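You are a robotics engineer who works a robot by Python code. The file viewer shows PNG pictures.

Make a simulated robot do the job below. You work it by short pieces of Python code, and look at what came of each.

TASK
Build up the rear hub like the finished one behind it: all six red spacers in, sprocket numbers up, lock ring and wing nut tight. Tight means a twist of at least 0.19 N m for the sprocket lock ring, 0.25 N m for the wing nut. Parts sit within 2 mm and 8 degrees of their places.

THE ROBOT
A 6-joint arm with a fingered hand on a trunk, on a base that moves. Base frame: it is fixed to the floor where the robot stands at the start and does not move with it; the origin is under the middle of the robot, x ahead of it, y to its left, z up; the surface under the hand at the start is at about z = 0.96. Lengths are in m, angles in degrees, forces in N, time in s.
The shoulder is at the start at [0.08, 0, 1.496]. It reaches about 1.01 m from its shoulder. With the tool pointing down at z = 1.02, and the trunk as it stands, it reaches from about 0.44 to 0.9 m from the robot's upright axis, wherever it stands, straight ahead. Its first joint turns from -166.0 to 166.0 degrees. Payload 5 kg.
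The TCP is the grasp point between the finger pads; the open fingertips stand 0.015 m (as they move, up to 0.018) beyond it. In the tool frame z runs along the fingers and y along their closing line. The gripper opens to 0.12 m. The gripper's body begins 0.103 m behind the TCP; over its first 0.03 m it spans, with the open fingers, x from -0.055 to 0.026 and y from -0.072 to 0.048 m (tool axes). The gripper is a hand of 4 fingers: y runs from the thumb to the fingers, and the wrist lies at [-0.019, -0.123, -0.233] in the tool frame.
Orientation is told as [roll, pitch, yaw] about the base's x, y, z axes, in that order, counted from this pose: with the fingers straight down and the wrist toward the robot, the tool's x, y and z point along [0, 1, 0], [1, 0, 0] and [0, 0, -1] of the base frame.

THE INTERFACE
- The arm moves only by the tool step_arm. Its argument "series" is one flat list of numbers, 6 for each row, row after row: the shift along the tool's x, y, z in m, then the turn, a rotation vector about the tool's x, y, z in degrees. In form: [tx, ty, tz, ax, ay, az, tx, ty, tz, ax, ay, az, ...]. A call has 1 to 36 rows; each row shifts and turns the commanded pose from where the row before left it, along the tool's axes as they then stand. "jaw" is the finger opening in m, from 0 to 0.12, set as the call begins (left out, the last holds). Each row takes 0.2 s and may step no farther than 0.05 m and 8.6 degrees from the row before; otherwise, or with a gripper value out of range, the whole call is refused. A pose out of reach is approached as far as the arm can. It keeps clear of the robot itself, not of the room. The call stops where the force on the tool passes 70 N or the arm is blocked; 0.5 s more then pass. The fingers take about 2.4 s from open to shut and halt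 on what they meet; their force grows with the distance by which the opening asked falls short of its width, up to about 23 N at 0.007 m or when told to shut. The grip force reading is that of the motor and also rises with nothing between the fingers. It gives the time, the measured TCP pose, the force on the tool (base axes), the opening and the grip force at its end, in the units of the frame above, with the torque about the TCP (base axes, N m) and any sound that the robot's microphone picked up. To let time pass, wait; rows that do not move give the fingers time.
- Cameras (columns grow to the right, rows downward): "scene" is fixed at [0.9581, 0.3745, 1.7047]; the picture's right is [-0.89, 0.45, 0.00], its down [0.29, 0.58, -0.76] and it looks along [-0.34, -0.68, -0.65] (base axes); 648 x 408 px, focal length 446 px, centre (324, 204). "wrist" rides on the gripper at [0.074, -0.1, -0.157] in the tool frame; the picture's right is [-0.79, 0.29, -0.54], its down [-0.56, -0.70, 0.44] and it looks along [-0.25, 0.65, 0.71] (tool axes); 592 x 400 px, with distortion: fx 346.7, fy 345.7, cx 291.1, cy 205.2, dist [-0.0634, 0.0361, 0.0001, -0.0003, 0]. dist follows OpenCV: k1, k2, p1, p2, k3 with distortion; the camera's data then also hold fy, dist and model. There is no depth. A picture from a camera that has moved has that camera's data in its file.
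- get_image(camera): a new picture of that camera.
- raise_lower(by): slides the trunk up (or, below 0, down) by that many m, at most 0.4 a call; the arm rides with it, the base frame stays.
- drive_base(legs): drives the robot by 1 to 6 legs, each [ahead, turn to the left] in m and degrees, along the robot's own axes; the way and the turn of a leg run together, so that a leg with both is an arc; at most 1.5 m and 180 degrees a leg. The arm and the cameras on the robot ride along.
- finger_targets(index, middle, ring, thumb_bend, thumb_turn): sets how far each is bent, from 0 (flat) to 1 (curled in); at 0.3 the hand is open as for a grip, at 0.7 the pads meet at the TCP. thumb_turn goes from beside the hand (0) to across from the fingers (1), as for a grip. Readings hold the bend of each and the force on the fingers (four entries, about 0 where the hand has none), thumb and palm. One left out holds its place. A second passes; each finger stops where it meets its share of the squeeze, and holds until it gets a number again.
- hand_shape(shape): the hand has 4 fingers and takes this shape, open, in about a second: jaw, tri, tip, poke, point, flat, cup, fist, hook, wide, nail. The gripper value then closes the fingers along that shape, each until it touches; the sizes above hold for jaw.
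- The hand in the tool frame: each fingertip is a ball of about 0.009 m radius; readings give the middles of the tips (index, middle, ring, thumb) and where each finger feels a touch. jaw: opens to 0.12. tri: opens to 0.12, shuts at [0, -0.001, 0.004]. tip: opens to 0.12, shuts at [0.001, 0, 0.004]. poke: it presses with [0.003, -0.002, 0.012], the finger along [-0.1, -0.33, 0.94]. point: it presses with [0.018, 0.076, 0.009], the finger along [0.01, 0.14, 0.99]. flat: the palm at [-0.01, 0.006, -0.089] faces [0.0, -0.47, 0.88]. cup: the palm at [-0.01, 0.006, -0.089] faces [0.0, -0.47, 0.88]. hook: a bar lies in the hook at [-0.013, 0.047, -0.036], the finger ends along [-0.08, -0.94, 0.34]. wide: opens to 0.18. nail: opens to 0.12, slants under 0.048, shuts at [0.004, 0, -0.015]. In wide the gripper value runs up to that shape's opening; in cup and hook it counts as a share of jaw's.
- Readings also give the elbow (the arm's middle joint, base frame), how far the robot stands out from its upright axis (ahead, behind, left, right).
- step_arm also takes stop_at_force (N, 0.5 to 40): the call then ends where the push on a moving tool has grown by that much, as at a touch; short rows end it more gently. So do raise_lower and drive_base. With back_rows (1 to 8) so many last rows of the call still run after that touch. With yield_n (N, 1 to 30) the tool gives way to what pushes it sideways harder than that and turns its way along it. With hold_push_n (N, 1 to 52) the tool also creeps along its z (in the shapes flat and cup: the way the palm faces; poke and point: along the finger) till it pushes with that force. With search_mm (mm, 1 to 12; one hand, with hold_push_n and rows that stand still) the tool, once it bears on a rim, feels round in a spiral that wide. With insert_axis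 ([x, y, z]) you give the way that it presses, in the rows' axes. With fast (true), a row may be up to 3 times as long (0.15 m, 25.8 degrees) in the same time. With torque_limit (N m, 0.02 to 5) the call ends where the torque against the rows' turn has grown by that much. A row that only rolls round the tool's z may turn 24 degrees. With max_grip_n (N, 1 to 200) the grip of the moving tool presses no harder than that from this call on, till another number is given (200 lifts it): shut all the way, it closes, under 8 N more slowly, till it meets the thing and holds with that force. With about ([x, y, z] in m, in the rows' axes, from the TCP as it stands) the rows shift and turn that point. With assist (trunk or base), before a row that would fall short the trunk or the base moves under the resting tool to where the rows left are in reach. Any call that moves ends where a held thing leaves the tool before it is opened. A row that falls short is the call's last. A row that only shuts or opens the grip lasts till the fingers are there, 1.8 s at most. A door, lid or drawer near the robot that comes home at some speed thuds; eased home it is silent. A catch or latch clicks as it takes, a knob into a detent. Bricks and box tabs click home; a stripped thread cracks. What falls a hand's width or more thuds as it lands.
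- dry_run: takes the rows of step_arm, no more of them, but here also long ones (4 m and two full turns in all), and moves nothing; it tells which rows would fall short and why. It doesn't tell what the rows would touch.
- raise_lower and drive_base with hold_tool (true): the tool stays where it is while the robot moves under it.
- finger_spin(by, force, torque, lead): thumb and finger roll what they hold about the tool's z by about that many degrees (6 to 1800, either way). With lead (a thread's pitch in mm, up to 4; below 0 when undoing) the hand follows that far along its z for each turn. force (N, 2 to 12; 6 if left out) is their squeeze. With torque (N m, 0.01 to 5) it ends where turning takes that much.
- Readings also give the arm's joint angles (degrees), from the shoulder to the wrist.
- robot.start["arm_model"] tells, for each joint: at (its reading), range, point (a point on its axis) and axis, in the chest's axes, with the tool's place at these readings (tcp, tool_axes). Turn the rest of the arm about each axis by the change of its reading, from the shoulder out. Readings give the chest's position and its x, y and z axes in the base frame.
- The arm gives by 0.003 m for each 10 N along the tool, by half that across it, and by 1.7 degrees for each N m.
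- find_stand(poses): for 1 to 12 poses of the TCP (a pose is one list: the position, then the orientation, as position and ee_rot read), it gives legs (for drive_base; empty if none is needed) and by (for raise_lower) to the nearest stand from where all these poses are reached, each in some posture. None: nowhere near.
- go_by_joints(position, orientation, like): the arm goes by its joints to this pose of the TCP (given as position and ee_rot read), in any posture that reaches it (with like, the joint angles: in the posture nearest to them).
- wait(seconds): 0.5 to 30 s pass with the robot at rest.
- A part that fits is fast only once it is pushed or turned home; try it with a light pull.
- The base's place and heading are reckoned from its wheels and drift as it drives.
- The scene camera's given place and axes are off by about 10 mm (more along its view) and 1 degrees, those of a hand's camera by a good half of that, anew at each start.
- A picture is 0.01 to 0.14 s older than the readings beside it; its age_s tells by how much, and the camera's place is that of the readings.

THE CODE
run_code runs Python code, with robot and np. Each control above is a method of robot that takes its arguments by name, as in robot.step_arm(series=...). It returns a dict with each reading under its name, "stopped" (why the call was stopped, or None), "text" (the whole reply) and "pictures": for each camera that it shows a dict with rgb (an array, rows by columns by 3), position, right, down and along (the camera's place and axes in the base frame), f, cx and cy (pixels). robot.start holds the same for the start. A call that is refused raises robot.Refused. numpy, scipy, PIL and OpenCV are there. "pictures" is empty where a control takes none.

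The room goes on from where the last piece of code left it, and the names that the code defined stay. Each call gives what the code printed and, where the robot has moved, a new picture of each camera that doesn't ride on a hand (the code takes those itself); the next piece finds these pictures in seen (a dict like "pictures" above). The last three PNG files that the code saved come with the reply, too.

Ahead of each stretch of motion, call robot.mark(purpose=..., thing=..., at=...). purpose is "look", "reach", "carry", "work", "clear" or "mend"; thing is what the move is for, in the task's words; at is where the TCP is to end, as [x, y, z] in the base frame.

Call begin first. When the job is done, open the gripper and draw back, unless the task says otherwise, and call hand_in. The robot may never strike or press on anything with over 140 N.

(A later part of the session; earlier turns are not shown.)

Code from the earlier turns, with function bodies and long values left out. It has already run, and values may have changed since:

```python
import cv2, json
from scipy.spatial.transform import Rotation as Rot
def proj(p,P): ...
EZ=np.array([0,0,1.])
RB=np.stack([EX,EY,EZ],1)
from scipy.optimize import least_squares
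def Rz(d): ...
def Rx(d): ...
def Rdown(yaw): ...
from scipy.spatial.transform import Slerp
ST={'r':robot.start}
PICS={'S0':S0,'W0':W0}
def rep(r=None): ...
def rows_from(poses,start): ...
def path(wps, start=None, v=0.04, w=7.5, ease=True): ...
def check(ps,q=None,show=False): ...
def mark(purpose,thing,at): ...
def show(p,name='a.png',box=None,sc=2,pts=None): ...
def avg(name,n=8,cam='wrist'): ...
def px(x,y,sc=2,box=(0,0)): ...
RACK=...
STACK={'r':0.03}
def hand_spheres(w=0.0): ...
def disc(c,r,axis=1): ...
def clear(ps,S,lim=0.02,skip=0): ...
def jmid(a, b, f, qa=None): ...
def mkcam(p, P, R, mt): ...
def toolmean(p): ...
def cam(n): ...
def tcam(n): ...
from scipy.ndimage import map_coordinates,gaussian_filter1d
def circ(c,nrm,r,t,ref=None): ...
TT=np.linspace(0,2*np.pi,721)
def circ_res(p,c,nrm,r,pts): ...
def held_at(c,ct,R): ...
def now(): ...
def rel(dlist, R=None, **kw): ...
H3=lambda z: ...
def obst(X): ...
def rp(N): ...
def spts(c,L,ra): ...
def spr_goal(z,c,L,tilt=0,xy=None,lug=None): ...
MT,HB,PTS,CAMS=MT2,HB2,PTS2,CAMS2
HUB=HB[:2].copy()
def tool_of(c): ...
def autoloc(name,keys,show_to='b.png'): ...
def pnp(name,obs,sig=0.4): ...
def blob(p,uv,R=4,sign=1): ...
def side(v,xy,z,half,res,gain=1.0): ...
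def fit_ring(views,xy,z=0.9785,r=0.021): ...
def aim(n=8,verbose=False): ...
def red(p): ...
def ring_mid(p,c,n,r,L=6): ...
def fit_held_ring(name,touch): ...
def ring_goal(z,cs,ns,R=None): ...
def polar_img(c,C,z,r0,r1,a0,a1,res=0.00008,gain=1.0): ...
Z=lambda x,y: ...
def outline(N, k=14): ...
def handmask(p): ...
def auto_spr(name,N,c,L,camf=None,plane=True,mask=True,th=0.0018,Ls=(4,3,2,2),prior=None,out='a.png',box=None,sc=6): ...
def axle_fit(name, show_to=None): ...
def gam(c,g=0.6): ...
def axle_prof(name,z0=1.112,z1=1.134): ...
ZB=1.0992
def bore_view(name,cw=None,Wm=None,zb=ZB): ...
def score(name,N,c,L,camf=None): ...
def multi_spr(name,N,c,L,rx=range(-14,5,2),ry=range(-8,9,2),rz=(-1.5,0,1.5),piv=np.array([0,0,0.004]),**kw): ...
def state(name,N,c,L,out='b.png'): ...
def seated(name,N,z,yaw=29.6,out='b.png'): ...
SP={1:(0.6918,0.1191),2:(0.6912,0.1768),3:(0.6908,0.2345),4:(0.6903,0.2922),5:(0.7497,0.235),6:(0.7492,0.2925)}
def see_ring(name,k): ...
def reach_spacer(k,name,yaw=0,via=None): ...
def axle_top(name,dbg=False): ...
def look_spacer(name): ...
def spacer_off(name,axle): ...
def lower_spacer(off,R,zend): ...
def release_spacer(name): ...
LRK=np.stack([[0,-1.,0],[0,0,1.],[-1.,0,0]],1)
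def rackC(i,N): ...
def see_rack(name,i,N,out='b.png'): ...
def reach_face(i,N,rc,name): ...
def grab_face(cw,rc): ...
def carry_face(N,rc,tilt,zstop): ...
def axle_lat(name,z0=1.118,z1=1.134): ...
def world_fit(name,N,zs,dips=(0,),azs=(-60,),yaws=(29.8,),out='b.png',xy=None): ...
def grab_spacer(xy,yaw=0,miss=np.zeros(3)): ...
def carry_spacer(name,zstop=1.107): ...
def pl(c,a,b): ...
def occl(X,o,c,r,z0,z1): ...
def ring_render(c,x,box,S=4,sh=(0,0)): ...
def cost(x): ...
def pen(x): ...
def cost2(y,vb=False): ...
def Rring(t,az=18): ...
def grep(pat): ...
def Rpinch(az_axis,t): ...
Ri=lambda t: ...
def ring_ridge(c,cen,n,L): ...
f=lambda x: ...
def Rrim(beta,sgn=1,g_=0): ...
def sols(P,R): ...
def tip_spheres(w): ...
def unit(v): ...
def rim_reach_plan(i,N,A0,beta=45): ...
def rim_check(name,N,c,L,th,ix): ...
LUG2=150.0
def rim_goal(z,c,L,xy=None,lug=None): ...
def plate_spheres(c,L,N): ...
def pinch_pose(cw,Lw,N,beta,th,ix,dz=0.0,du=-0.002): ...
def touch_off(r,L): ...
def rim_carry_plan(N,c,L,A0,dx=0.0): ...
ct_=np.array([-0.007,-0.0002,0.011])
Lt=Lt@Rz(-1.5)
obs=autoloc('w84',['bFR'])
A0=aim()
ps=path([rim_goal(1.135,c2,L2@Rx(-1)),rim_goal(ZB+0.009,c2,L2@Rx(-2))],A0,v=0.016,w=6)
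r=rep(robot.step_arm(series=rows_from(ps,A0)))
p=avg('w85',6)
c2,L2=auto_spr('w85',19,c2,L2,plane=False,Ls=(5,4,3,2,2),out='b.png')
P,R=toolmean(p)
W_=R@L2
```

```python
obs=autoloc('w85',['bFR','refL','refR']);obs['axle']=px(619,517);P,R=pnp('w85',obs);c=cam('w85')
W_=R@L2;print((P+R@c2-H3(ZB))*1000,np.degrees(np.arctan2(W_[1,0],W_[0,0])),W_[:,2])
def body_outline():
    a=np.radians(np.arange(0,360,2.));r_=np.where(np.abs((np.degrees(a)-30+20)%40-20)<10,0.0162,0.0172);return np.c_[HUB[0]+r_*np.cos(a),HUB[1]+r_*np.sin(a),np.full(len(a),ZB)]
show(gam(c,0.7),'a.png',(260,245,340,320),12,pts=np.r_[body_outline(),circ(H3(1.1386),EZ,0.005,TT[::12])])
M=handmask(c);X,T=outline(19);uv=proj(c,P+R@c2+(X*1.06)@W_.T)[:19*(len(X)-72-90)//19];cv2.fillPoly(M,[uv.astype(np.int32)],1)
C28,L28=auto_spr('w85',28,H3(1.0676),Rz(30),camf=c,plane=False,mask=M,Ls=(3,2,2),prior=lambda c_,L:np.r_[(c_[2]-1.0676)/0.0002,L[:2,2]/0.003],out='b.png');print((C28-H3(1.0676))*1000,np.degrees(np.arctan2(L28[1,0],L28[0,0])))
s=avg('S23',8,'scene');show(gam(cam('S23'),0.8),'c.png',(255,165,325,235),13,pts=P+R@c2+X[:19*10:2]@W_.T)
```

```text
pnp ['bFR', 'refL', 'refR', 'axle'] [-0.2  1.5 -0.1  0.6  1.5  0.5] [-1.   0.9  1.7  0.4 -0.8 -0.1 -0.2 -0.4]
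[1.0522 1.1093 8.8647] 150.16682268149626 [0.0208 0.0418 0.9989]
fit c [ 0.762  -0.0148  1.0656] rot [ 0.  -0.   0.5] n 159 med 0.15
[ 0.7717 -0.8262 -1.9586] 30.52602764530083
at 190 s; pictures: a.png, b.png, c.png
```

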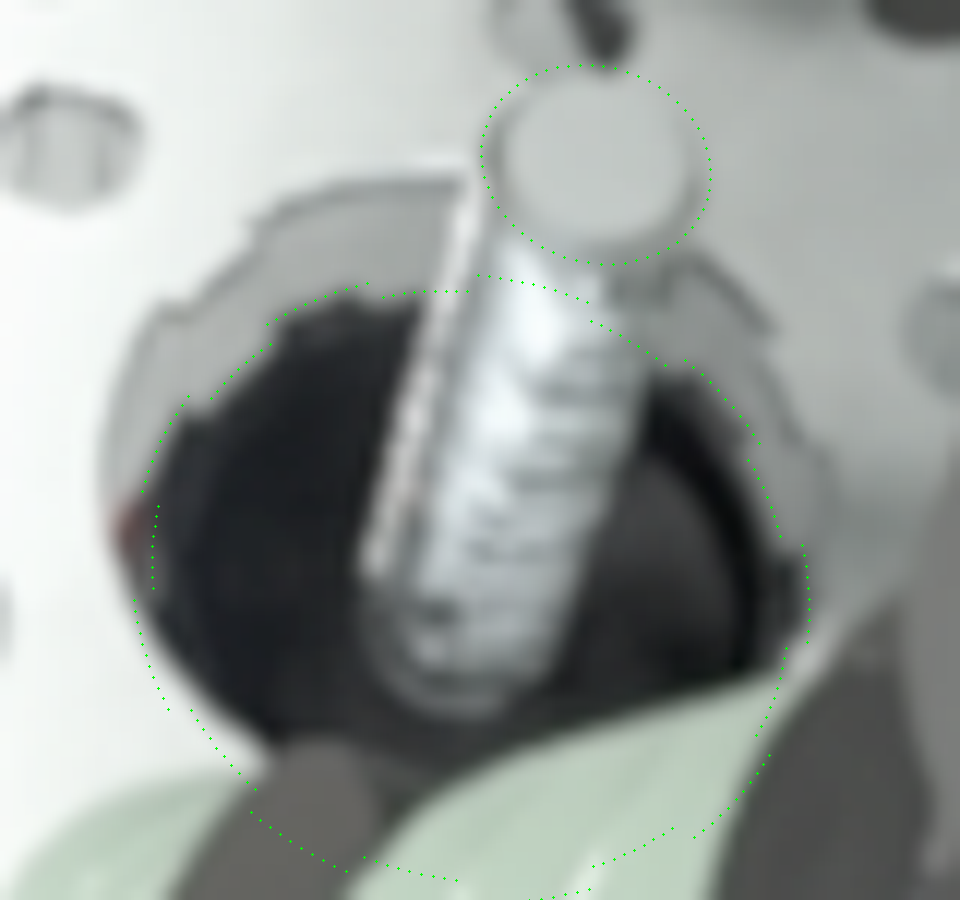

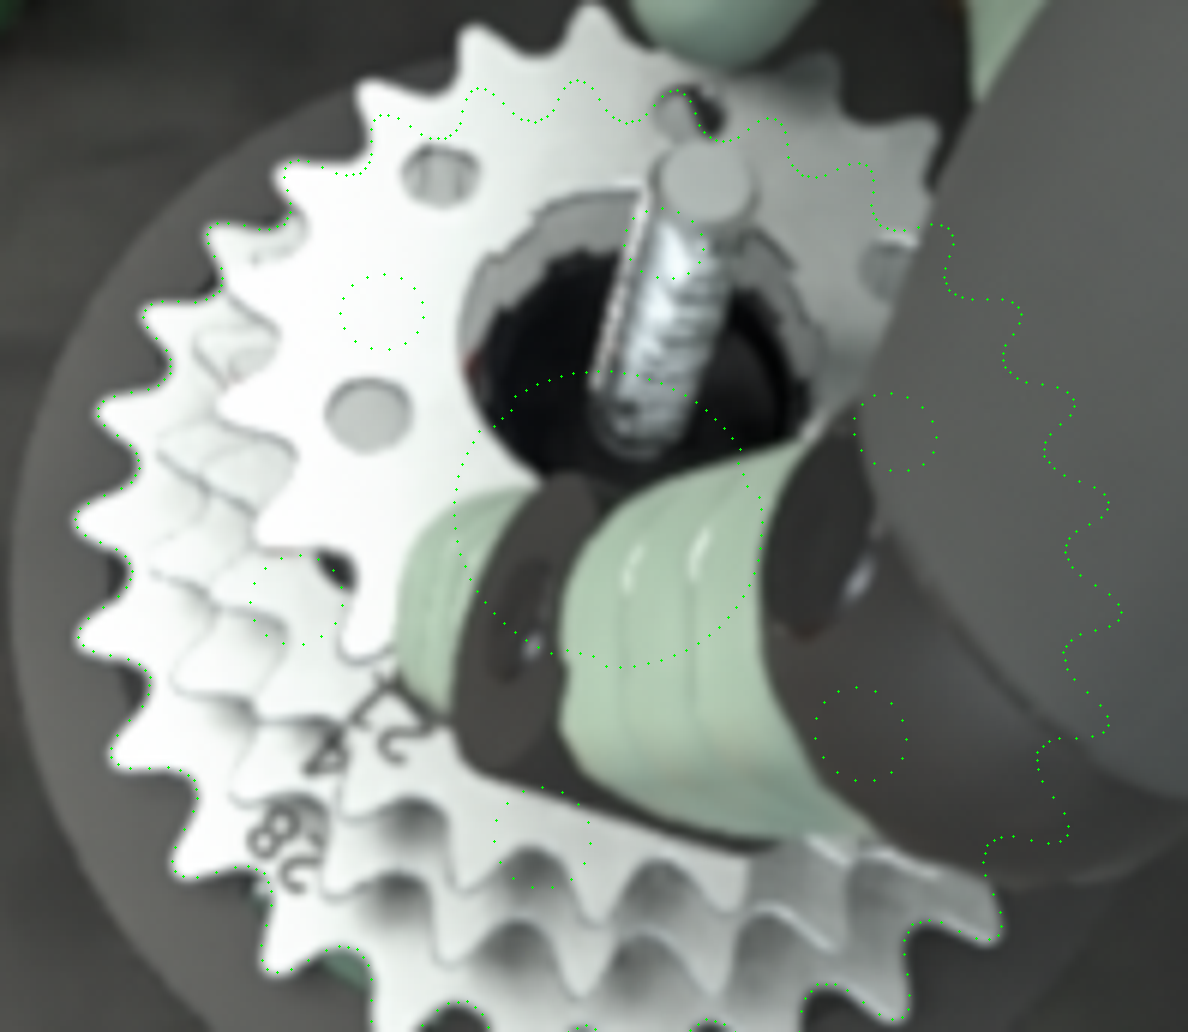

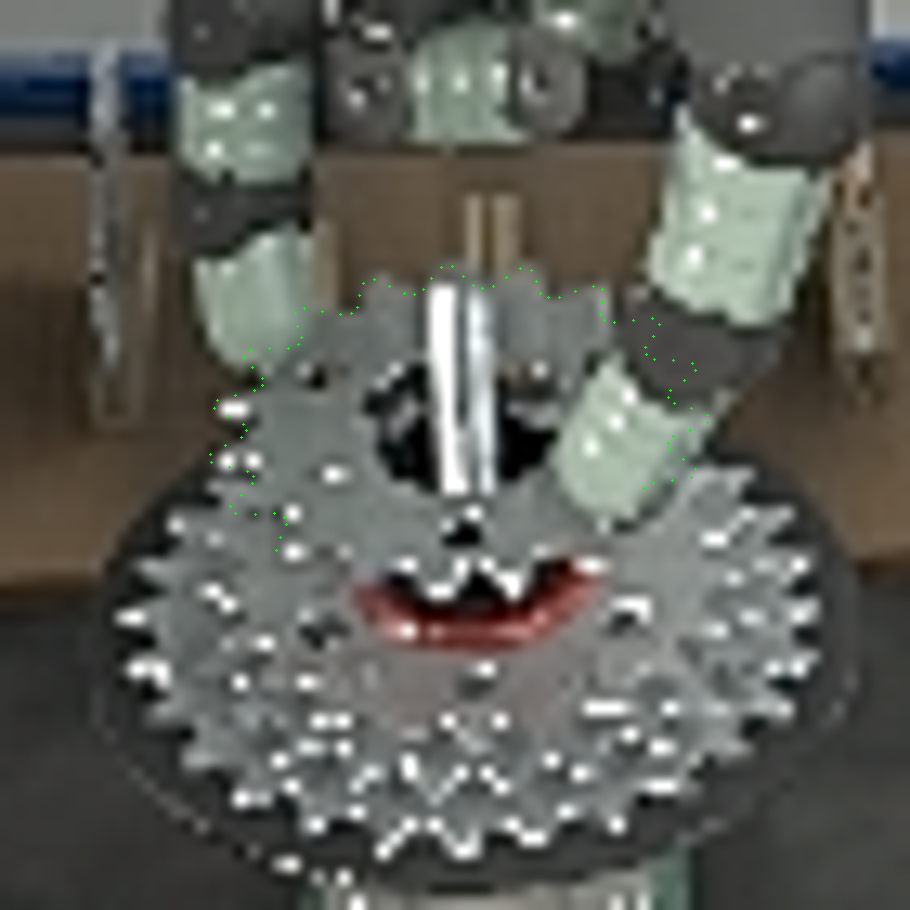

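```python
def plate_state(name,N,c,L,axle=None,keys=('bFR','refL','refR'),zoom=True):
    p=avg(name,6);c,L=auto_spr(name,N,c,L,plane=False,Ls=(3,2,2),prior=lambda c_,L_:np.r_[(c_[2]-c[2])/0.0004],out=None)
    obs=autoloc(name,keys);obs['axle']=axle_px(name) if axle is None else axle
    P,R=pnp(name,obs);W_=R@L;o=(P+R@c-H3(ZB))*1000;yaw=np.degrees(np.arctan2(W_[1,0],W_[0,0]))
    print('offset',o.round(1),'yaw %.1f'%yaw,'normal',W_[:,2].round(3),'F',(RB.T@ST['r'].get('mean force',ST['r']['ft_force'])).round(1))
    cc=cam(name);uv=proj(cc,H3(ZB))[0].astype(int);box=(uv[0]-40,uv[1]-55,uv[0]+45,uv[1]+25)
    show(gam(cc,0.7),'a.png',box,11,pts=np.r_[body_outline()[::2],circ(H3(1.1386),EZ,0.005,TT[::12])]);return c,L,P,R,o,yaw
def axle_px(name):
    # centre of the axle's flat top, by a ring-shaped edge match near its predicted place
    c=mkcam(PICS[name],*toolmean(PICS[name]),MT);G=cv2.GaussianBlur(c['rgb'].astype(float).mean(2),(0,0),0.6);gx,gy=cv2.Sobel(G,cv2.CV_64F,1,0),cv2.Sobel(G,cv2.CV_64F,0,1)
    u0=proj(c,PTS['axle'])[0];best=None
    E=proj(c,circ(PTS['axle'],EZ,0.0039,TT[:-1:6]));nr_=np.roll(E,-1,0)-np.roll(E,1,0);nr_=np.stack([nr_[:,1],-nr_[:,0]],1);nr_/=np.linalg.norm(nr_,axis=1)[:,None]
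    for dx in np.arange(-5,5.01,0.2):
        for dy in np.arange(-5,5.01,0.2):
            q=(E+[dx,dy]).T[::-1];g_=np.abs(map_coordinates(gx,q,order=1)*nr_[:,0]+map_coordinates(gy,q,order=1)*nr_[:,1])
            inn=map_coordinates(G,(u0+(E-u0)*0.6+[dx,dy]).T[::-1],order=1).std()
            s_=np.minimum(g_,60).mean()-2*inn
            if best is None or s_>best[0]: best=(s_,dx,dy)
    return tuple(u0+best[1:])
print(axle_px('w85'),px(619,517),axle_px('w84'),px(602,583))
def plate_move(c,L,P,R,target,yaw=LUG2,gain=1.0,n=2,**kw):
    # shift the commanded pose by what the plate lacks to its target (world), levelling it
    A0=aim();dR=(Rz(yaw)@L.T)@R.T;R1=dR@A0[1];d=np.array(target)-(P+R@c);d[:2]*=gain
    tg=held_at(A0[0]+A0[1]@c+d,c,R1);sl=Slerp([0,1],Rot.from_matrix([A0[1],R1]))
    ps=[(A0[0]+(tg[0]-A0[0])*t,sl(t).as_matrix()) for t in np.arange(1,n+1)/n]
    print('aim-now',((A0[0]-P)*1000).round(1));return rep(robot.step_arm(series=rows_from(ps,A0)+[0.]*6,**kw))
mark('carry','19-tooth sprocket',P-[0,0,0.02])
r=plate_move(c2,L2,P,R,H3(ZB+0.004)+[0.0002,-0.0002,0],yaw=150.1,n=3)
c2,L2,P,R,o,yaw=plate_state('w86',19,c2,L2)
```

```text
(np.float64(309.24436655508174), np.float64(258.0983113879159)) (309.25, 258.25) (np.float64(299.9954032342786), np.float64(291.39572580759864)) (300.75, 291.25)
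aim-now [-1.  -1.3 -0.6]
t 191.0 P [ 0.7645 -0.0157  1.1173] rpy [ 30.4   0.8 -35.2] F [0.3 0.3 0. ] T [ 0.027  0.012 -0.01 ] w 0.0513 gf 9.6 ff [6.9, 0.0, 0.1, 0.0, 8.8, 0.0] q [16.9, -1.2, 0.0, 126.0, 11.6, -80.3, 31.6] stop None 
fit c [-0.0087 -0.0021  0.0122] rot [-0.6  0.5  0.3] n 240 med 0.31
pnp ['bFR', 'refL', 'refR', 'axle'] [-0.5  1.2 -0.2 -0.2  0.7  0.2] [-0.7  0.9  1.3  0.3 -0.3 -0.5 -0.4  0. ]
offset [-0.3 -0.6  3.4] yaw 150.4 normal [-0.012 -0.001  1.   ] F [0.3 0.3 0. ]
at 191 s; pictures: scene, a.png
```

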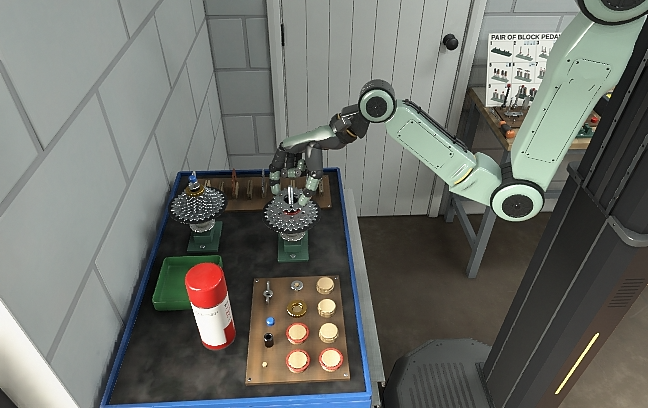

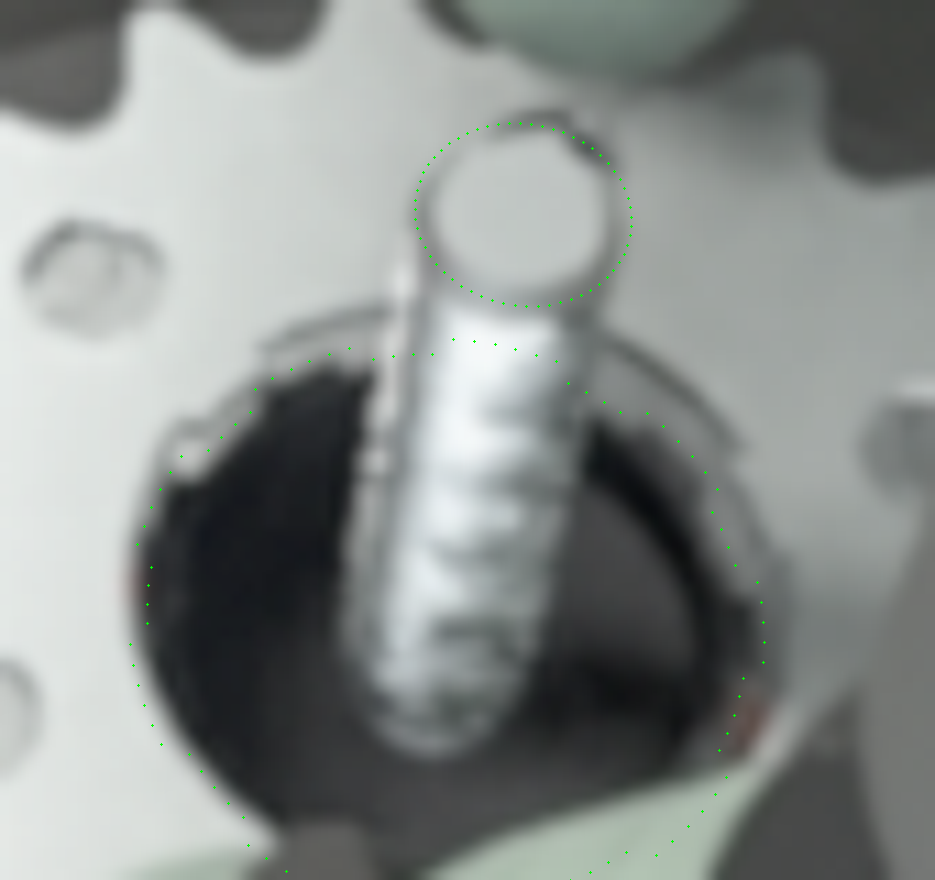

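```python
r=rel([[0.0001,0.0004,-0.001],[0,0,-0.002],[0,0,-0.002],[0,0,0],[0,0,0]],R,stop_at_force=3);print(r.get('touch'))
c2,L2,P,R,o,yaw=plate_state('w87',19,c2,L2)
```

```text
t 192.4 P [ 0.7619 -0.0146  1.115 ] rpy [ 30.8   0.9 -35.1] F [-0.5 -0.1  0.5] T [-0.01  -0.026  0.01 ] w 0.0519 gf 9.1 ff [7.3, 0.1, 0.0, 0.1, 10.3, 0.1] q [17.2, -1.4, 0.0, 125.5, 12.1, -79.7, 31.5] stop stopped in row 4: the force on the tool changed by as much as was asked; the commanded pose now lies on the row's line, as far along as the tool got 
[[-0.0039, 0.037, 0.0145], None, None, [-0.0045, -0.0411, 0.0136]]
fit c [-0.0085 -0.0022  0.0122] rot [-0.8  0.5 -0.2] n 234 med 0.34
pnp ['bFR', 'refL', 'refR', 'axle'] [ 0.4  0.7 -0.2 -0.3  1.4 -0.4] [-0.3  0.1  1.6  0.8 -0.5  0.1 -0.6 -0.4]
offset [-0.9  0.1  0.5] yaw 150.2 normal [-0.026 -0.017  1.   ] F [-0.5 -0.1  0.5]
at 192 s; pictures: scene, a.png
```

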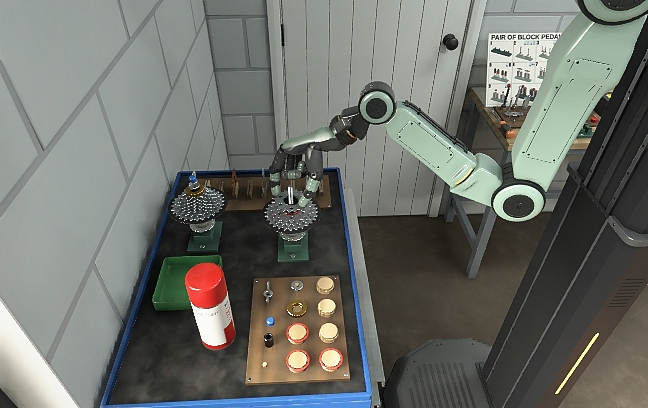

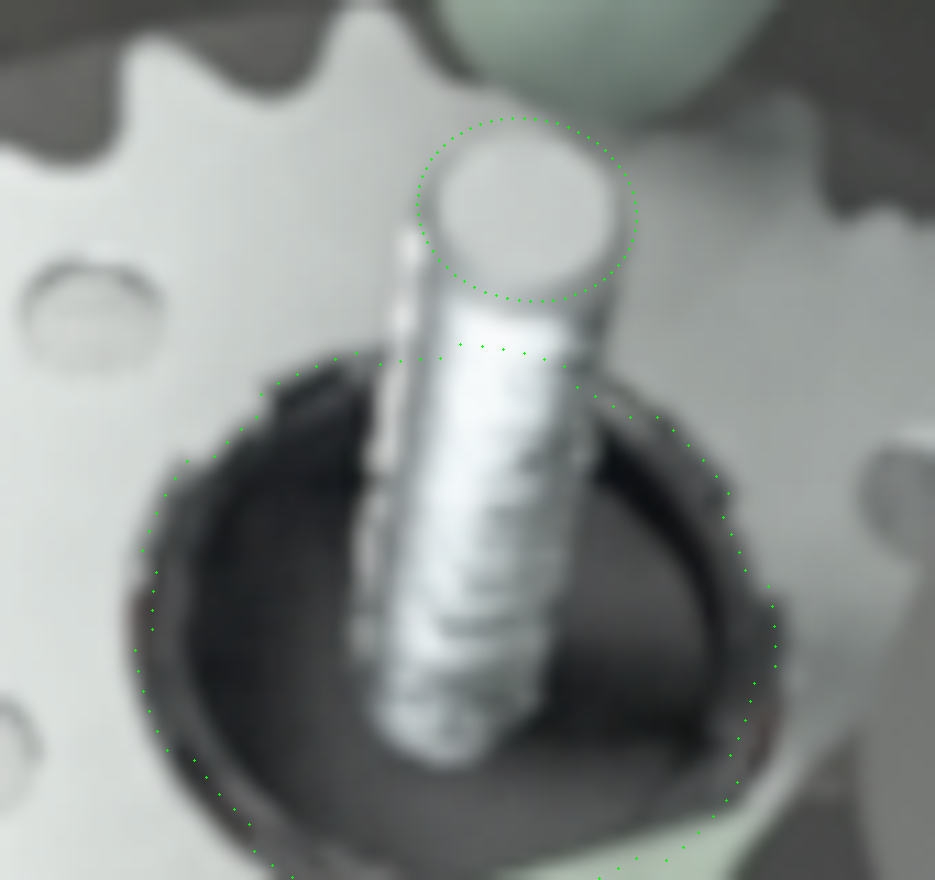

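```python
r=rel([[0.0007,0,-0.0003],[0.0006,0,-0.0005],[0,0,-0.001],[0,0,-0.001],[0,0,0],[0,0,0]],R,stop_at_force=4);print(r.get('touch'))
c2,L2,P,R,o,yaw=plate_state('w88',19,c2,L2)
```

```text
t 193.8 P [ 0.7642 -0.0155  1.1116] rpy [ 30.8   0.9 -35.1] F [-0.3  1.1  0. ] T [-0.031 -0.003  0.02 ] w 0.0515 gf 9.3 ff [7.4, 0.0, 0.1, 0.1, 9.8, 0.0] q [17.2, -1.3, 0.0, 125.0, 12.1, -79.3, 31.4] stop None 
[[-0.0038, 0.0365, 0.0134], None, None, [-0.0043, -0.0413, 0.014]]
fit c [-0.0086 -0.0023  0.0122] rot [ 1.  -0.1  0.1] n 234 med 0.36
pnp ['bFR', 'refL', 'refR', 'axle'] [ 0.   1.1 -0.3 -0.2  1.7 -0.5] [-0.5  0.3  1.7  0.9 -0.2  0.  -0.6 -0.3]
offset [ 0.6 -0.5 -2.1] yaw 150.3 normal [-0.016 -0.003  1.   ] F [-0.4  0.2 -0.2]
at 194 s; pictures: scene, a.png
```

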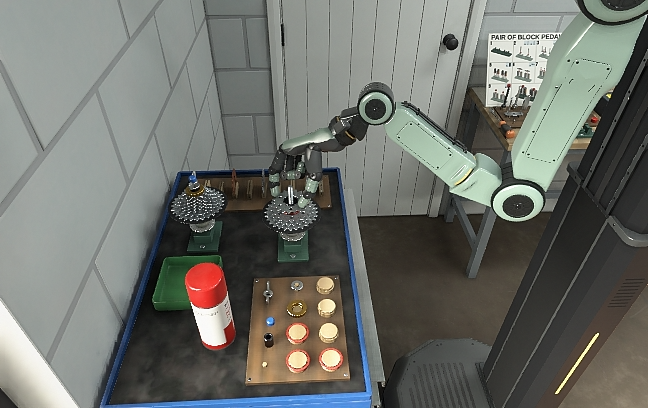

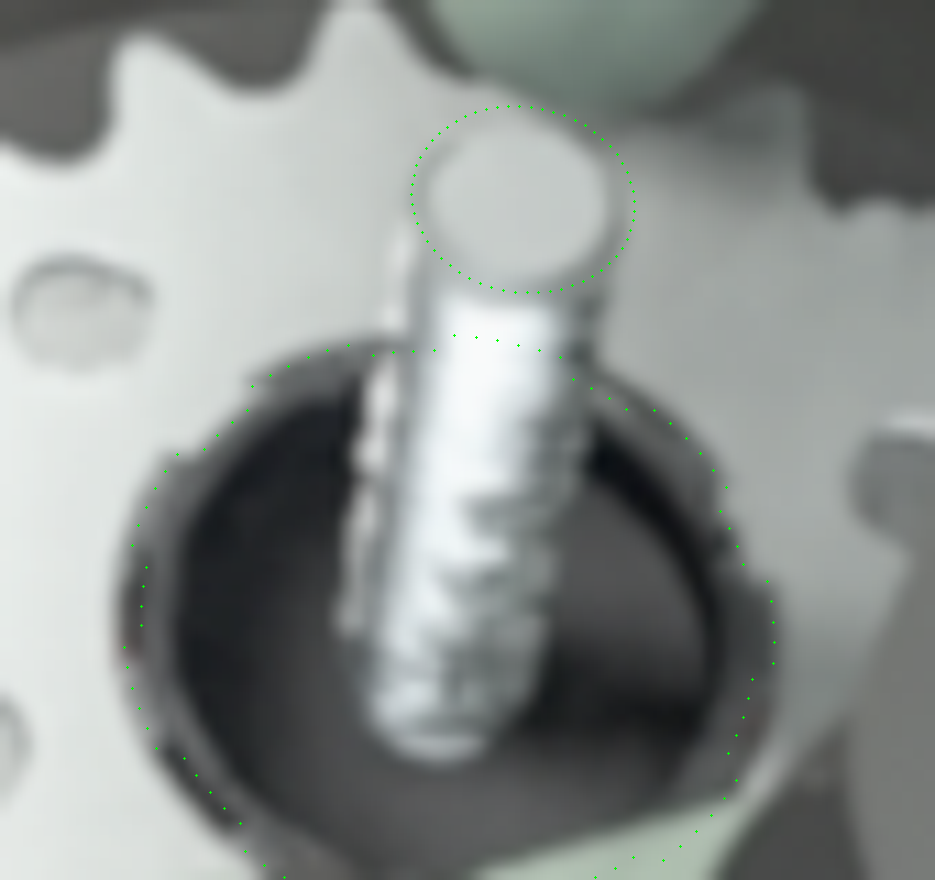

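```python
r=rel([[0,0,-0.004]]*3+[[0,0,-0.002]]*2+[[0,0,0]],R,stop_at_force=4);print(r.get('touch'))
c2,L2,P,R,o,yaw=plate_state('w89',19,c2,L2);print('top z',ZB+o[2]/1000)
```

```text
t 195.4 P [ 0.7642 -0.0146  1.0965] rpy [ 30.8   0.9 -35.1] F [-0.6 -1.4  0.3] T [-0.04   0.015  0.02 ] w 0.0514 gf 9.4 ff [7.9, 0.1, 0.1, 0.0, 10.4, 0.0] q [16.9, -2.4, 0.0, 123.1, 12.1, -76.4, 31.0] stop None 
[[-0.0039, 0.0369, 0.014], None, None, [-0.004, -0.04, 0.0135]]
fit c [-0.0095 -0.0013  0.0134] rot [ 2.1 -0.5 -0.3] n 216 med 0.42
pnp ['bFR', 'refL', 'refR', 'axle'] [-0.1  1.3 -0.7 -0.2  2.1 -0.2] [-0.2  0.2  1.7  0.9 -0.8  0.3 -0.6 -0.2]
offset [  1.3  -0.3 -20. ] yaw 150.1 normal [0.01  0.025 1.   ] F [-0.6 -1.4  0.3]
top z 1.0792225086290355
at 195 s; pictures: scene, a.png
```

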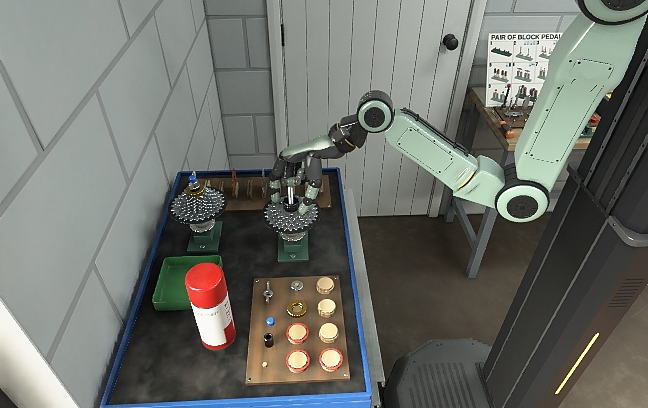

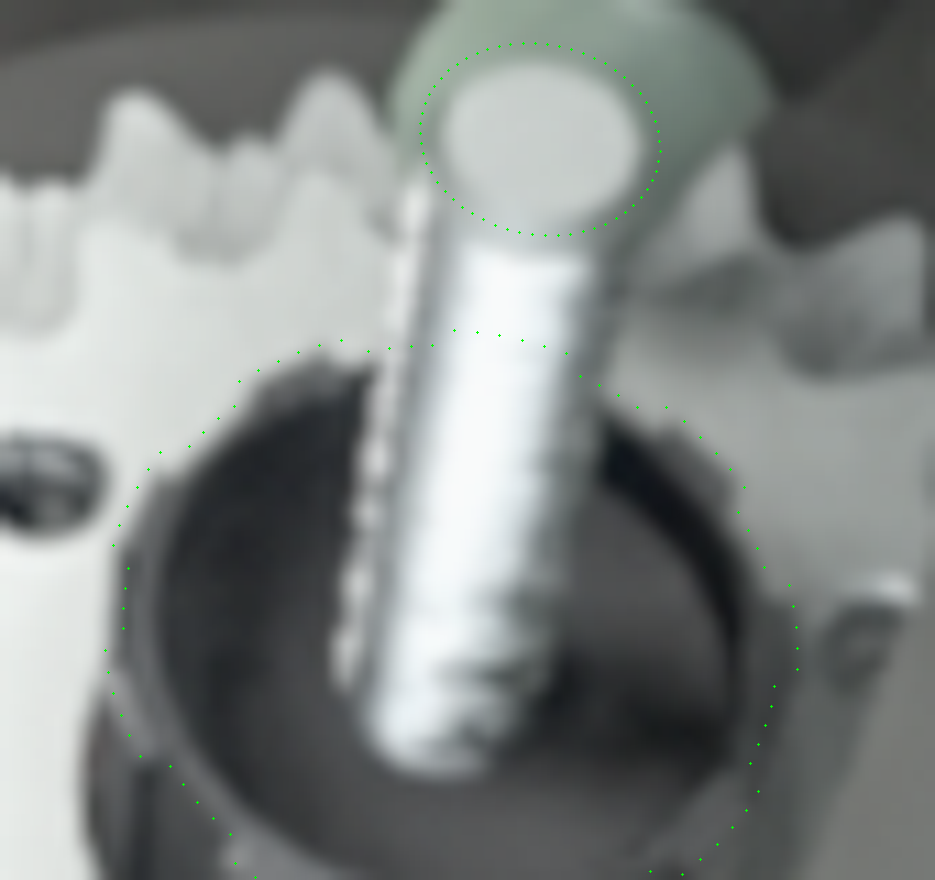

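```python
print(SP)
A0=aim();mark('clear','19-tooth sprocket',H3(1.16))
Rm=Slerp([0,1],Rot.from_matrix([A0[1],Rdown(-30)]))
ps=[A0,(A0[0]+[0,0,0.003],A0[1])];ps+=path([(A0[0]+[0,0,0.03],Rm(0.2).as_matrix()),(np.r_[HUB+[-0.002,0.004],1.163],Rm(0.75).as_matrix())],ps[-1],v=0.022,w=7)
assert check(ps);clear(ps[2:],tip_spheres(0.066),0.02)
r=rep(robot.step_arm(series=rows_from(ps,A0),jaw=0.068,max_grip_n=200))
p=avg('w90',6);obs=autoloc('w90',['bFR','refL']);obs['axle']=axle_px('w90');P,R=pnp('w90',obs)
world_fit('w90',19,np.arange(1.078,1.0851,0.001),yaws=(150.2,),xy=HUB+[0.0005,-0.0005],out='b.png')
show(p,'c.png',None,2)
```

```text
{1: (0.6918, 0.1191), 2: (0.6912, 0.1768), 3: (0.6908, 0.2345), 4: (0.6903, 0.2922), 5: (0.7497, 0.235), 6: (0.7492, 0.2925)}
rows 7 margin [147.  63.  18. 152.  13. 141.] err 0.0 maxstep [4. 3. 2. 6. 7. 3.] end [   5.   10.  129.  -10. -102.   24.]
clear {'hub': (0.013, 0)}
t 197.9 P [ 0.7601 -0.0098  1.1629] rpy [  7.7   0.  -31.4] F [0.6 0.1 0.4] T [-0.005 -0.013  0.   ] w 0.0682 gf 0.1 ff [0.0, 0.1, 0.1, 0.0, 0.0, 0.1] q [4.5, 9.7, 0.0, 129.1, -10.5, -102.1, 23.9] stop None 
pnp ['bFR', 'refL', 'axle'] [-0.2  0.5  0.   0.9  1.5 -0. ] [-1.9  0.1  0.9  1.3  0.2 -0.5]
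fit c [ 0.7623 -0.0157  1.078 ] rot [ 0.  -0.1 -0. ] n 311 med 0.34
off [ 0.001  -0.0017] z 1.078 yaw 150.6 dip 0.8 toward -167
at 198 s; pictures: scene, b.png, c.png
```

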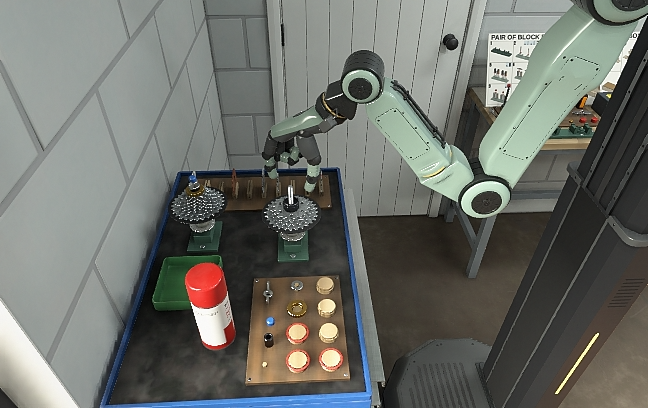

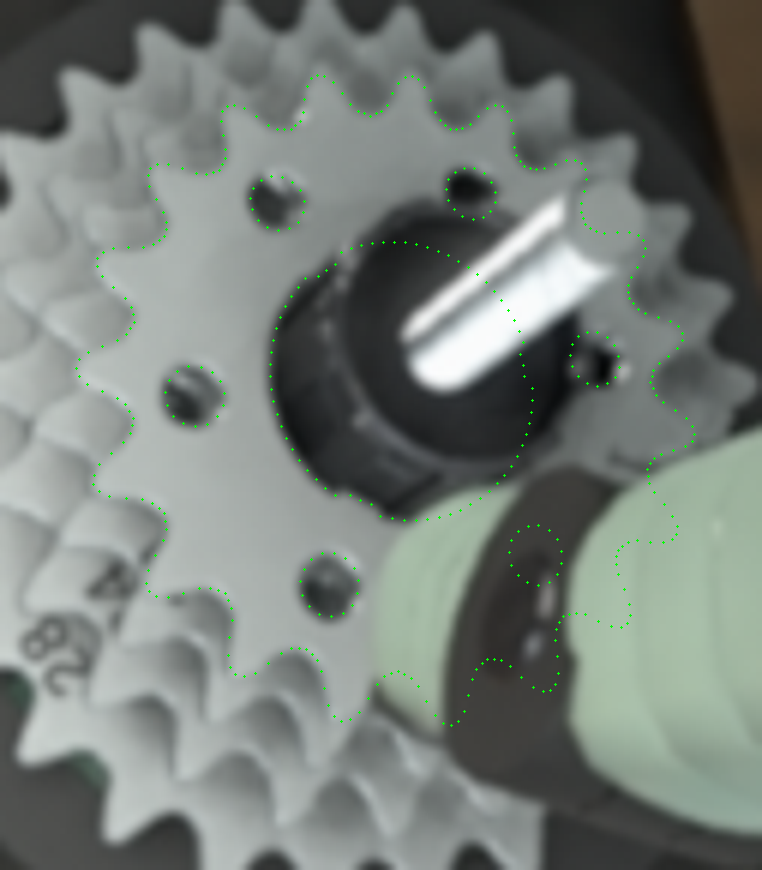

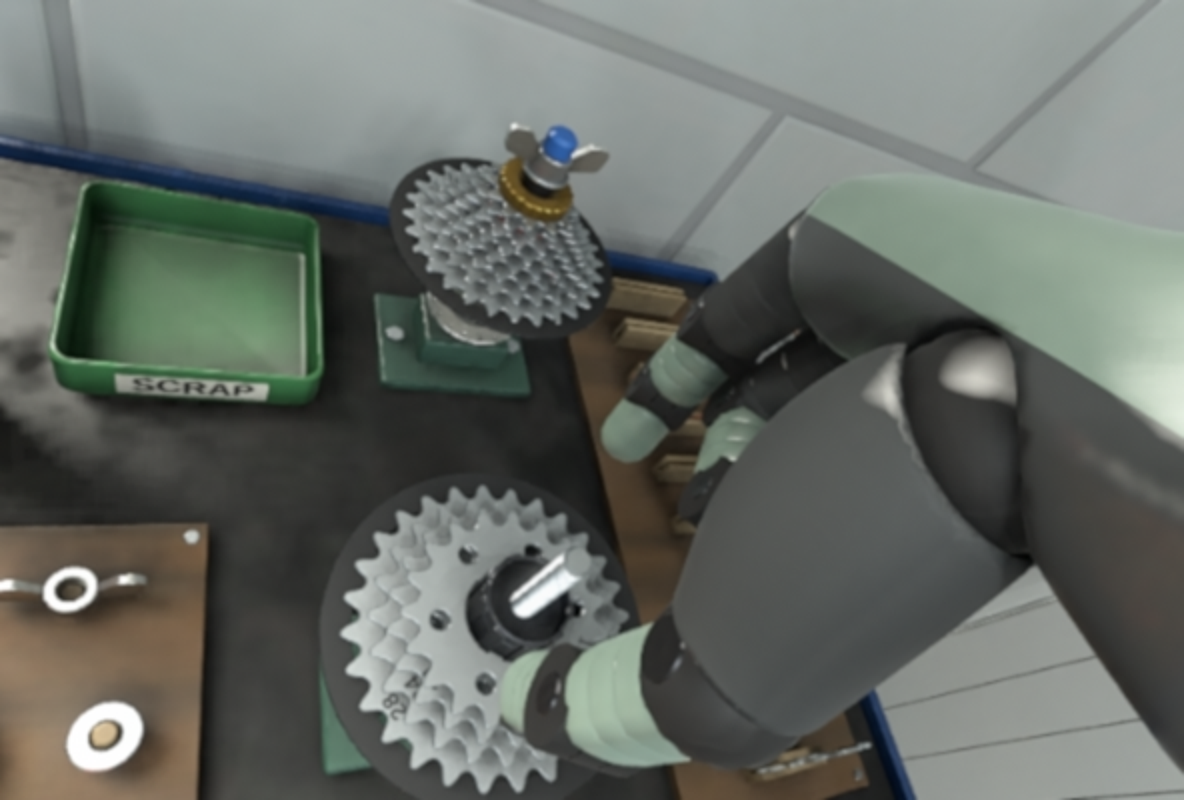

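```python
STACK['discs']=[(0.0594,1.0676),(0.0513,1.0725),(0.0453,1.0774),(0.0413,1.0823)]
mark('reach','red spacer',[*SP[4],0.983])
ST['r']=robot.hand_shape(shape='tri')
xy,P,R,end=reach_spacer(4,'w91',yaw=-47)
```

```text
clear {'hub': (0.0076, 0)}
rows 11 margin [118.  75.  17. 125.   2.  91.] err 0.0 maxstep [7. 1. 7. 4. 3. 7.] end [ -46.   12.   96.  -39. -106.   81.]
t 201.7 P [0.6874 0.2931 1.0047] rpy [  0.   -0.1 -46.9] F [-0.3  0.1 -0.6] T [ 0.014  0.017 -0.02 ] w 0.0453 gf 0.0 ff [0.0, 0.0, 0.0, 0.0, 0.0, 0.0] q [-45.9, 12.3, 0.0, 96.1, -38.9, -106.4, 80.8] stop None 
aim miss [-0.0011 -0.0012  0.0012]
ring seen off [ 0.0007 -0.0023] 81
at 202 s; pictures: scene, a.png
```

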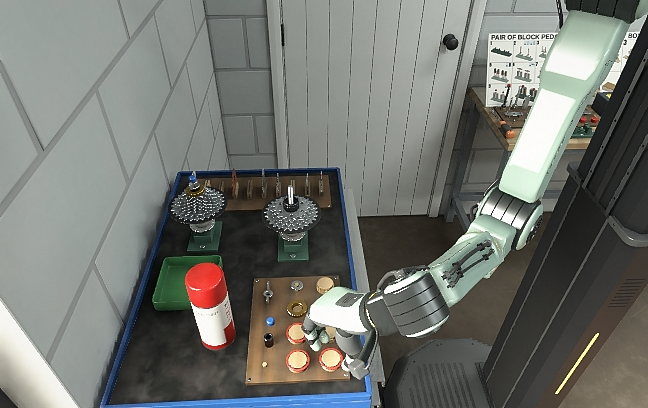

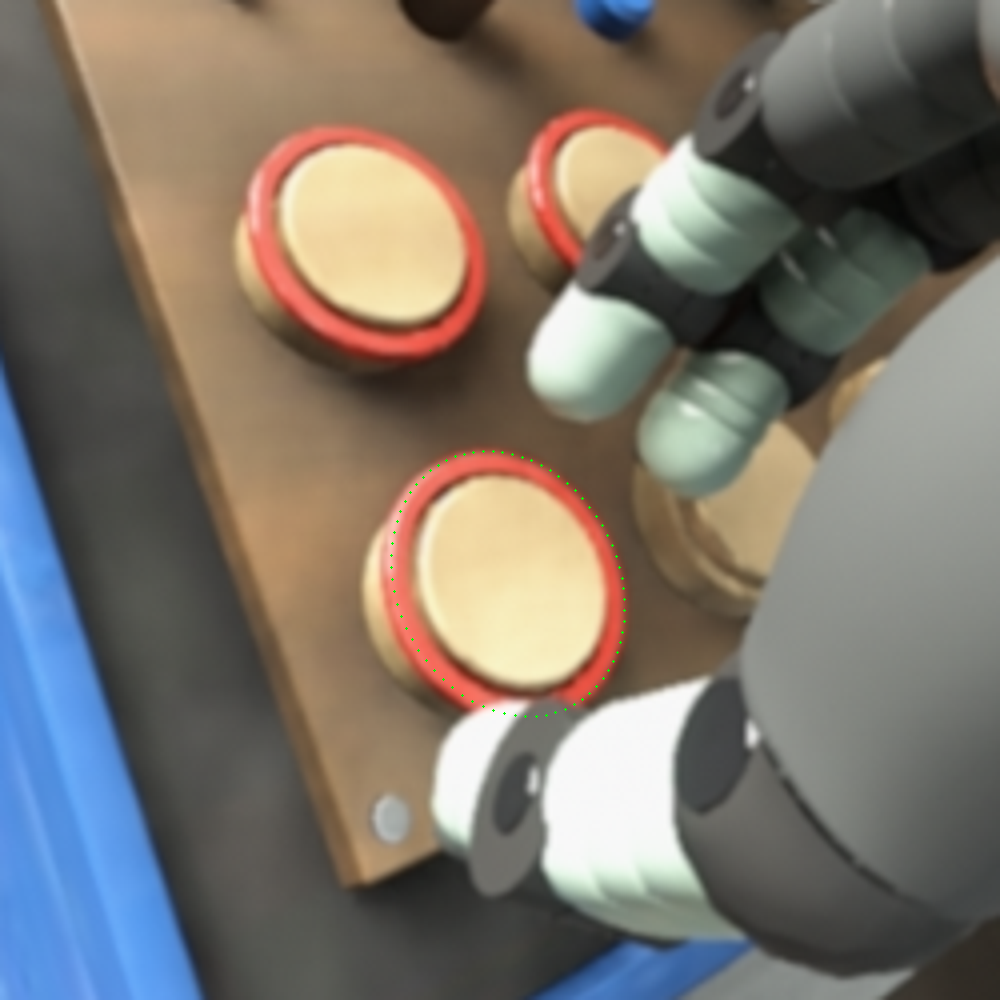

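```python
r=grab_spacer(xy,-47,(P-end[0])*0.6)
p=avg('w92',4);cs_,ns_=fit_held_ring('w92',r['touch']);show(gam(p,0.9),'a.png',(220,180,380,340),6)
```

```text
rows 4 margin [118.  78.  51. 125.   9.  89.] err 0.0 maxstep [0. 0. 1. 0. 1. 1.] end [ -46.   12.   93.  -38. -104.   83.]
t 202.7 P [0.6907 0.2916 0.9836] rpy [  0.   -0.1 -46.9] F [ 0.4 -0.   0.2] T [ 0.022 -0.001  0.03 ] w 0.0453 gf 0.1 ff [0.5, 0.0, 0.0, 0.1, 0.2, 0.1] q [-45.5, 11.9, 0.0, 93.2, -38.3, -103.5, 82.8] stop None 
t 203.6 P [0.6908 0.2912 0.9836] rpy [  0.   -0.1 -46.9] F [0.9 0.1 0.1] T [ 0.018  0.008 -0.03 ] w 0.0357 gf 7.2 ff [1.6, 1.1, 0.1, 0.0, 2.7, 0.0] q [-45.5, 11.8, 0.0, 93.2, -38.3, -103.5, 82.7] stop None 
[[0.0116, 0.0264, 0.005], [-0.0118, 0.0252, 0.0047], [-0.0327, -0.0073, -0.0665], [-0.0003, -0.031, 0.0037]] [[0.0085, 0.0193, 0.0054], [-0.0071, 0.018, 0.0051], None, [0.0008, -0.024, 0.0048]]
ring [ 0.0005 -0.0004  0.0044] tilt [-1.4  1.5] 59 0.65 [ 2.3  2.4 -0.3 -0.2 -3.   4.4]
at 204 s; pictures: scene, a.png
```

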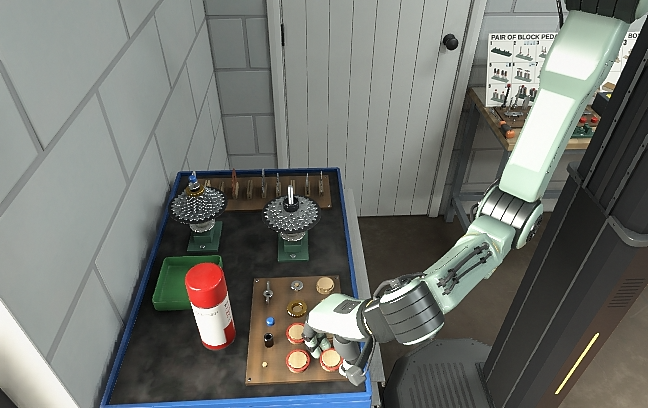

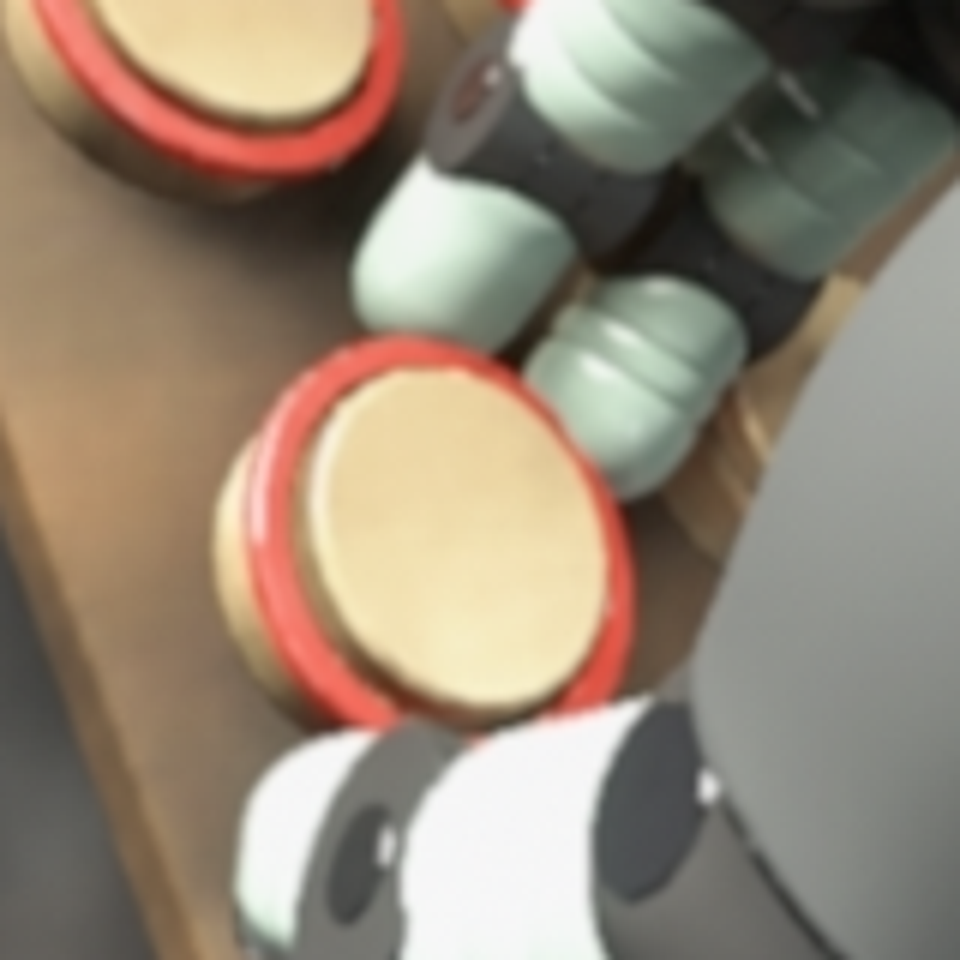

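```python
def carry_spacer(name,ct,zstop=1.1065):
    A0=aim();P=A0[0];RH=Rdown(0);sl=Slerp([0,1],Rot.from_matrix([A0[1],RH]));Ri=lambda t:sl(t).as_matrix()
    end=held_at(H3(zstop)+[0.0002,-0.0005,0],ct,RH)
    d=np.r_[HUB,0]-np.r_[P[:2],0]
    wps=[(P+[0,0,0.012],A0[1]),(P+d*0.06+[0,0,0.055],Ri(0.15)),(P+d*0.42+[0,0,1.135-P[2]],Ri(0.65)),(P+d*0.82+[0,0,1.168-P[2]],Ri(0.97)),(end[0]*[1,1,0]+[0,0,1.16],RH),(end[0]*[1,1,0]+[0,0,1.135],RH),end]
    ps=[A0,(P+[0,0,0.005],A0[1])];ps+=path(wps[:5],ps[-1],v=0.038);ps+=path(wps[5:],ps[-1],v=0.02)
    assert check(ps);clear(ps[4:],hand_spheres(0.037),0.012);clear(ps[4:],disc(ct,0.021,2),0.012)
    mark('carry','red spacer',np.r_[HUB,1.097])
    r=rep(robot.step_arm(series=rows_from(ps,A0)+[0.]*6));print(r['fingertips'],r.get('touch'))
    return ring_state(name,ct)
def ring_state(name,ct):
    p=avg(name,6);c=tcam(name);T=np.array([t for t in ST['r'].get('touch',[]) if t is not None]).reshape(-1,3);x=np.r_[ct,0,0]
    for it in range(3):
        pts=ring_mid(c,x[:3],[x[3],x[4],1],0.0194,L=8 if it==0 else 6)
        f=lambda x:np.r_[circ_res(c,x[:3],[x[3],x[4],1],0.0194,pts)/0.7,((T-x[:3])@np.array([x[3],x[4],1]))/0.0006,(np.linalg.norm(T[:,:2]-x[:2],axis=1)-0.0214)/0.001]
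        x=least_squares(f,x,x_scale=[.001]*3+[.02]*2,loss='soft_l1').x
    cs_,ns_=x[:3],unit([x[3],x[4],1]);obs=autoloc(name,['bFR','refL']);obs['axle']=axle_px(name);P,R=pnp(name,obs);o=(P+R@cs_-H3(ZB))*1000
    print('ring in hand',cs_,'offset',o.round(1),'normal',(-R@ns_).round(3),'F',(RB.T@ST['r'].get('mean force',ST['r']['ft_force'])).round(1))
    show(gam(cam(name),0.7),'a.png',(240,210,370,330),8,pts=np.r_[circ(P+R@cs_,R@ns_,0.0194,TT[::12]),body_outline()[::2],circ(H3(1.1386),EZ,0.005,TT[::20])])
    avg('Stmp',6,'scene');show(gam(cam('Stmp'),0.8),'b.png',(270,178,310,218),22,pts=circ(P+R@cs_,R@ns_,0.0194,TT[::12]))
    return cs_,ns_,P,R,o
cs_,ns_,P,R,o=carry_spacer('w93',np.array([0.0005,0.0,0.0047]))
```

```text
rows 18 margin [118.  73.  15. 125.   9.  89.] err 0.0 maxstep [ 7.  2.  8.  7.  3. 10.] end [ 11.   7. 123.   7. -93.  -9.]
clear {'hub': (0.0028, 13)}
clear {'hub': (0.0064, 13)}
t 207.7 P [ 0.7619 -0.015   1.1121] rpy [-0.2  0.1 -0.3] F [0.8 0.1 0.4] T [ 0.013 -0.005  0.01 ] w 0.0332 gf 9.5 ff [5.9, 3.8, 0.1, 0.0, 9.7, 0.1] q [11.3, 7.3, 0.0, 122.3, 6.5, -93.1, -8.4] stop None 
[[0.012, 0.0246, 0.0049], [-0.012, 0.024, 0.0049], [-0.0328, -0.0052, -0.0783], [0.0003, -0.029, 0.0027]] [[0.0104, 0.0181, 0.0052], [-0.0089, 0.0175, 0.0047], None, [-0.001, -0.0205, 0.0035]]
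pnp ['bFR', 'refL', 'axle'] [ 0.   1.9 -0.6 -0.4  1.  -0.5] [-0.5 -0.1  0.5  1.2 -0.5 -0.6]
ring in hand [0.0005 0.     0.0043] offset [0.9 1.2 7.4] normal [0.017 0.031 0.999] F [0.8 0.1 0.4]
at 208 s; pictures: scene, a.png, b.png
```

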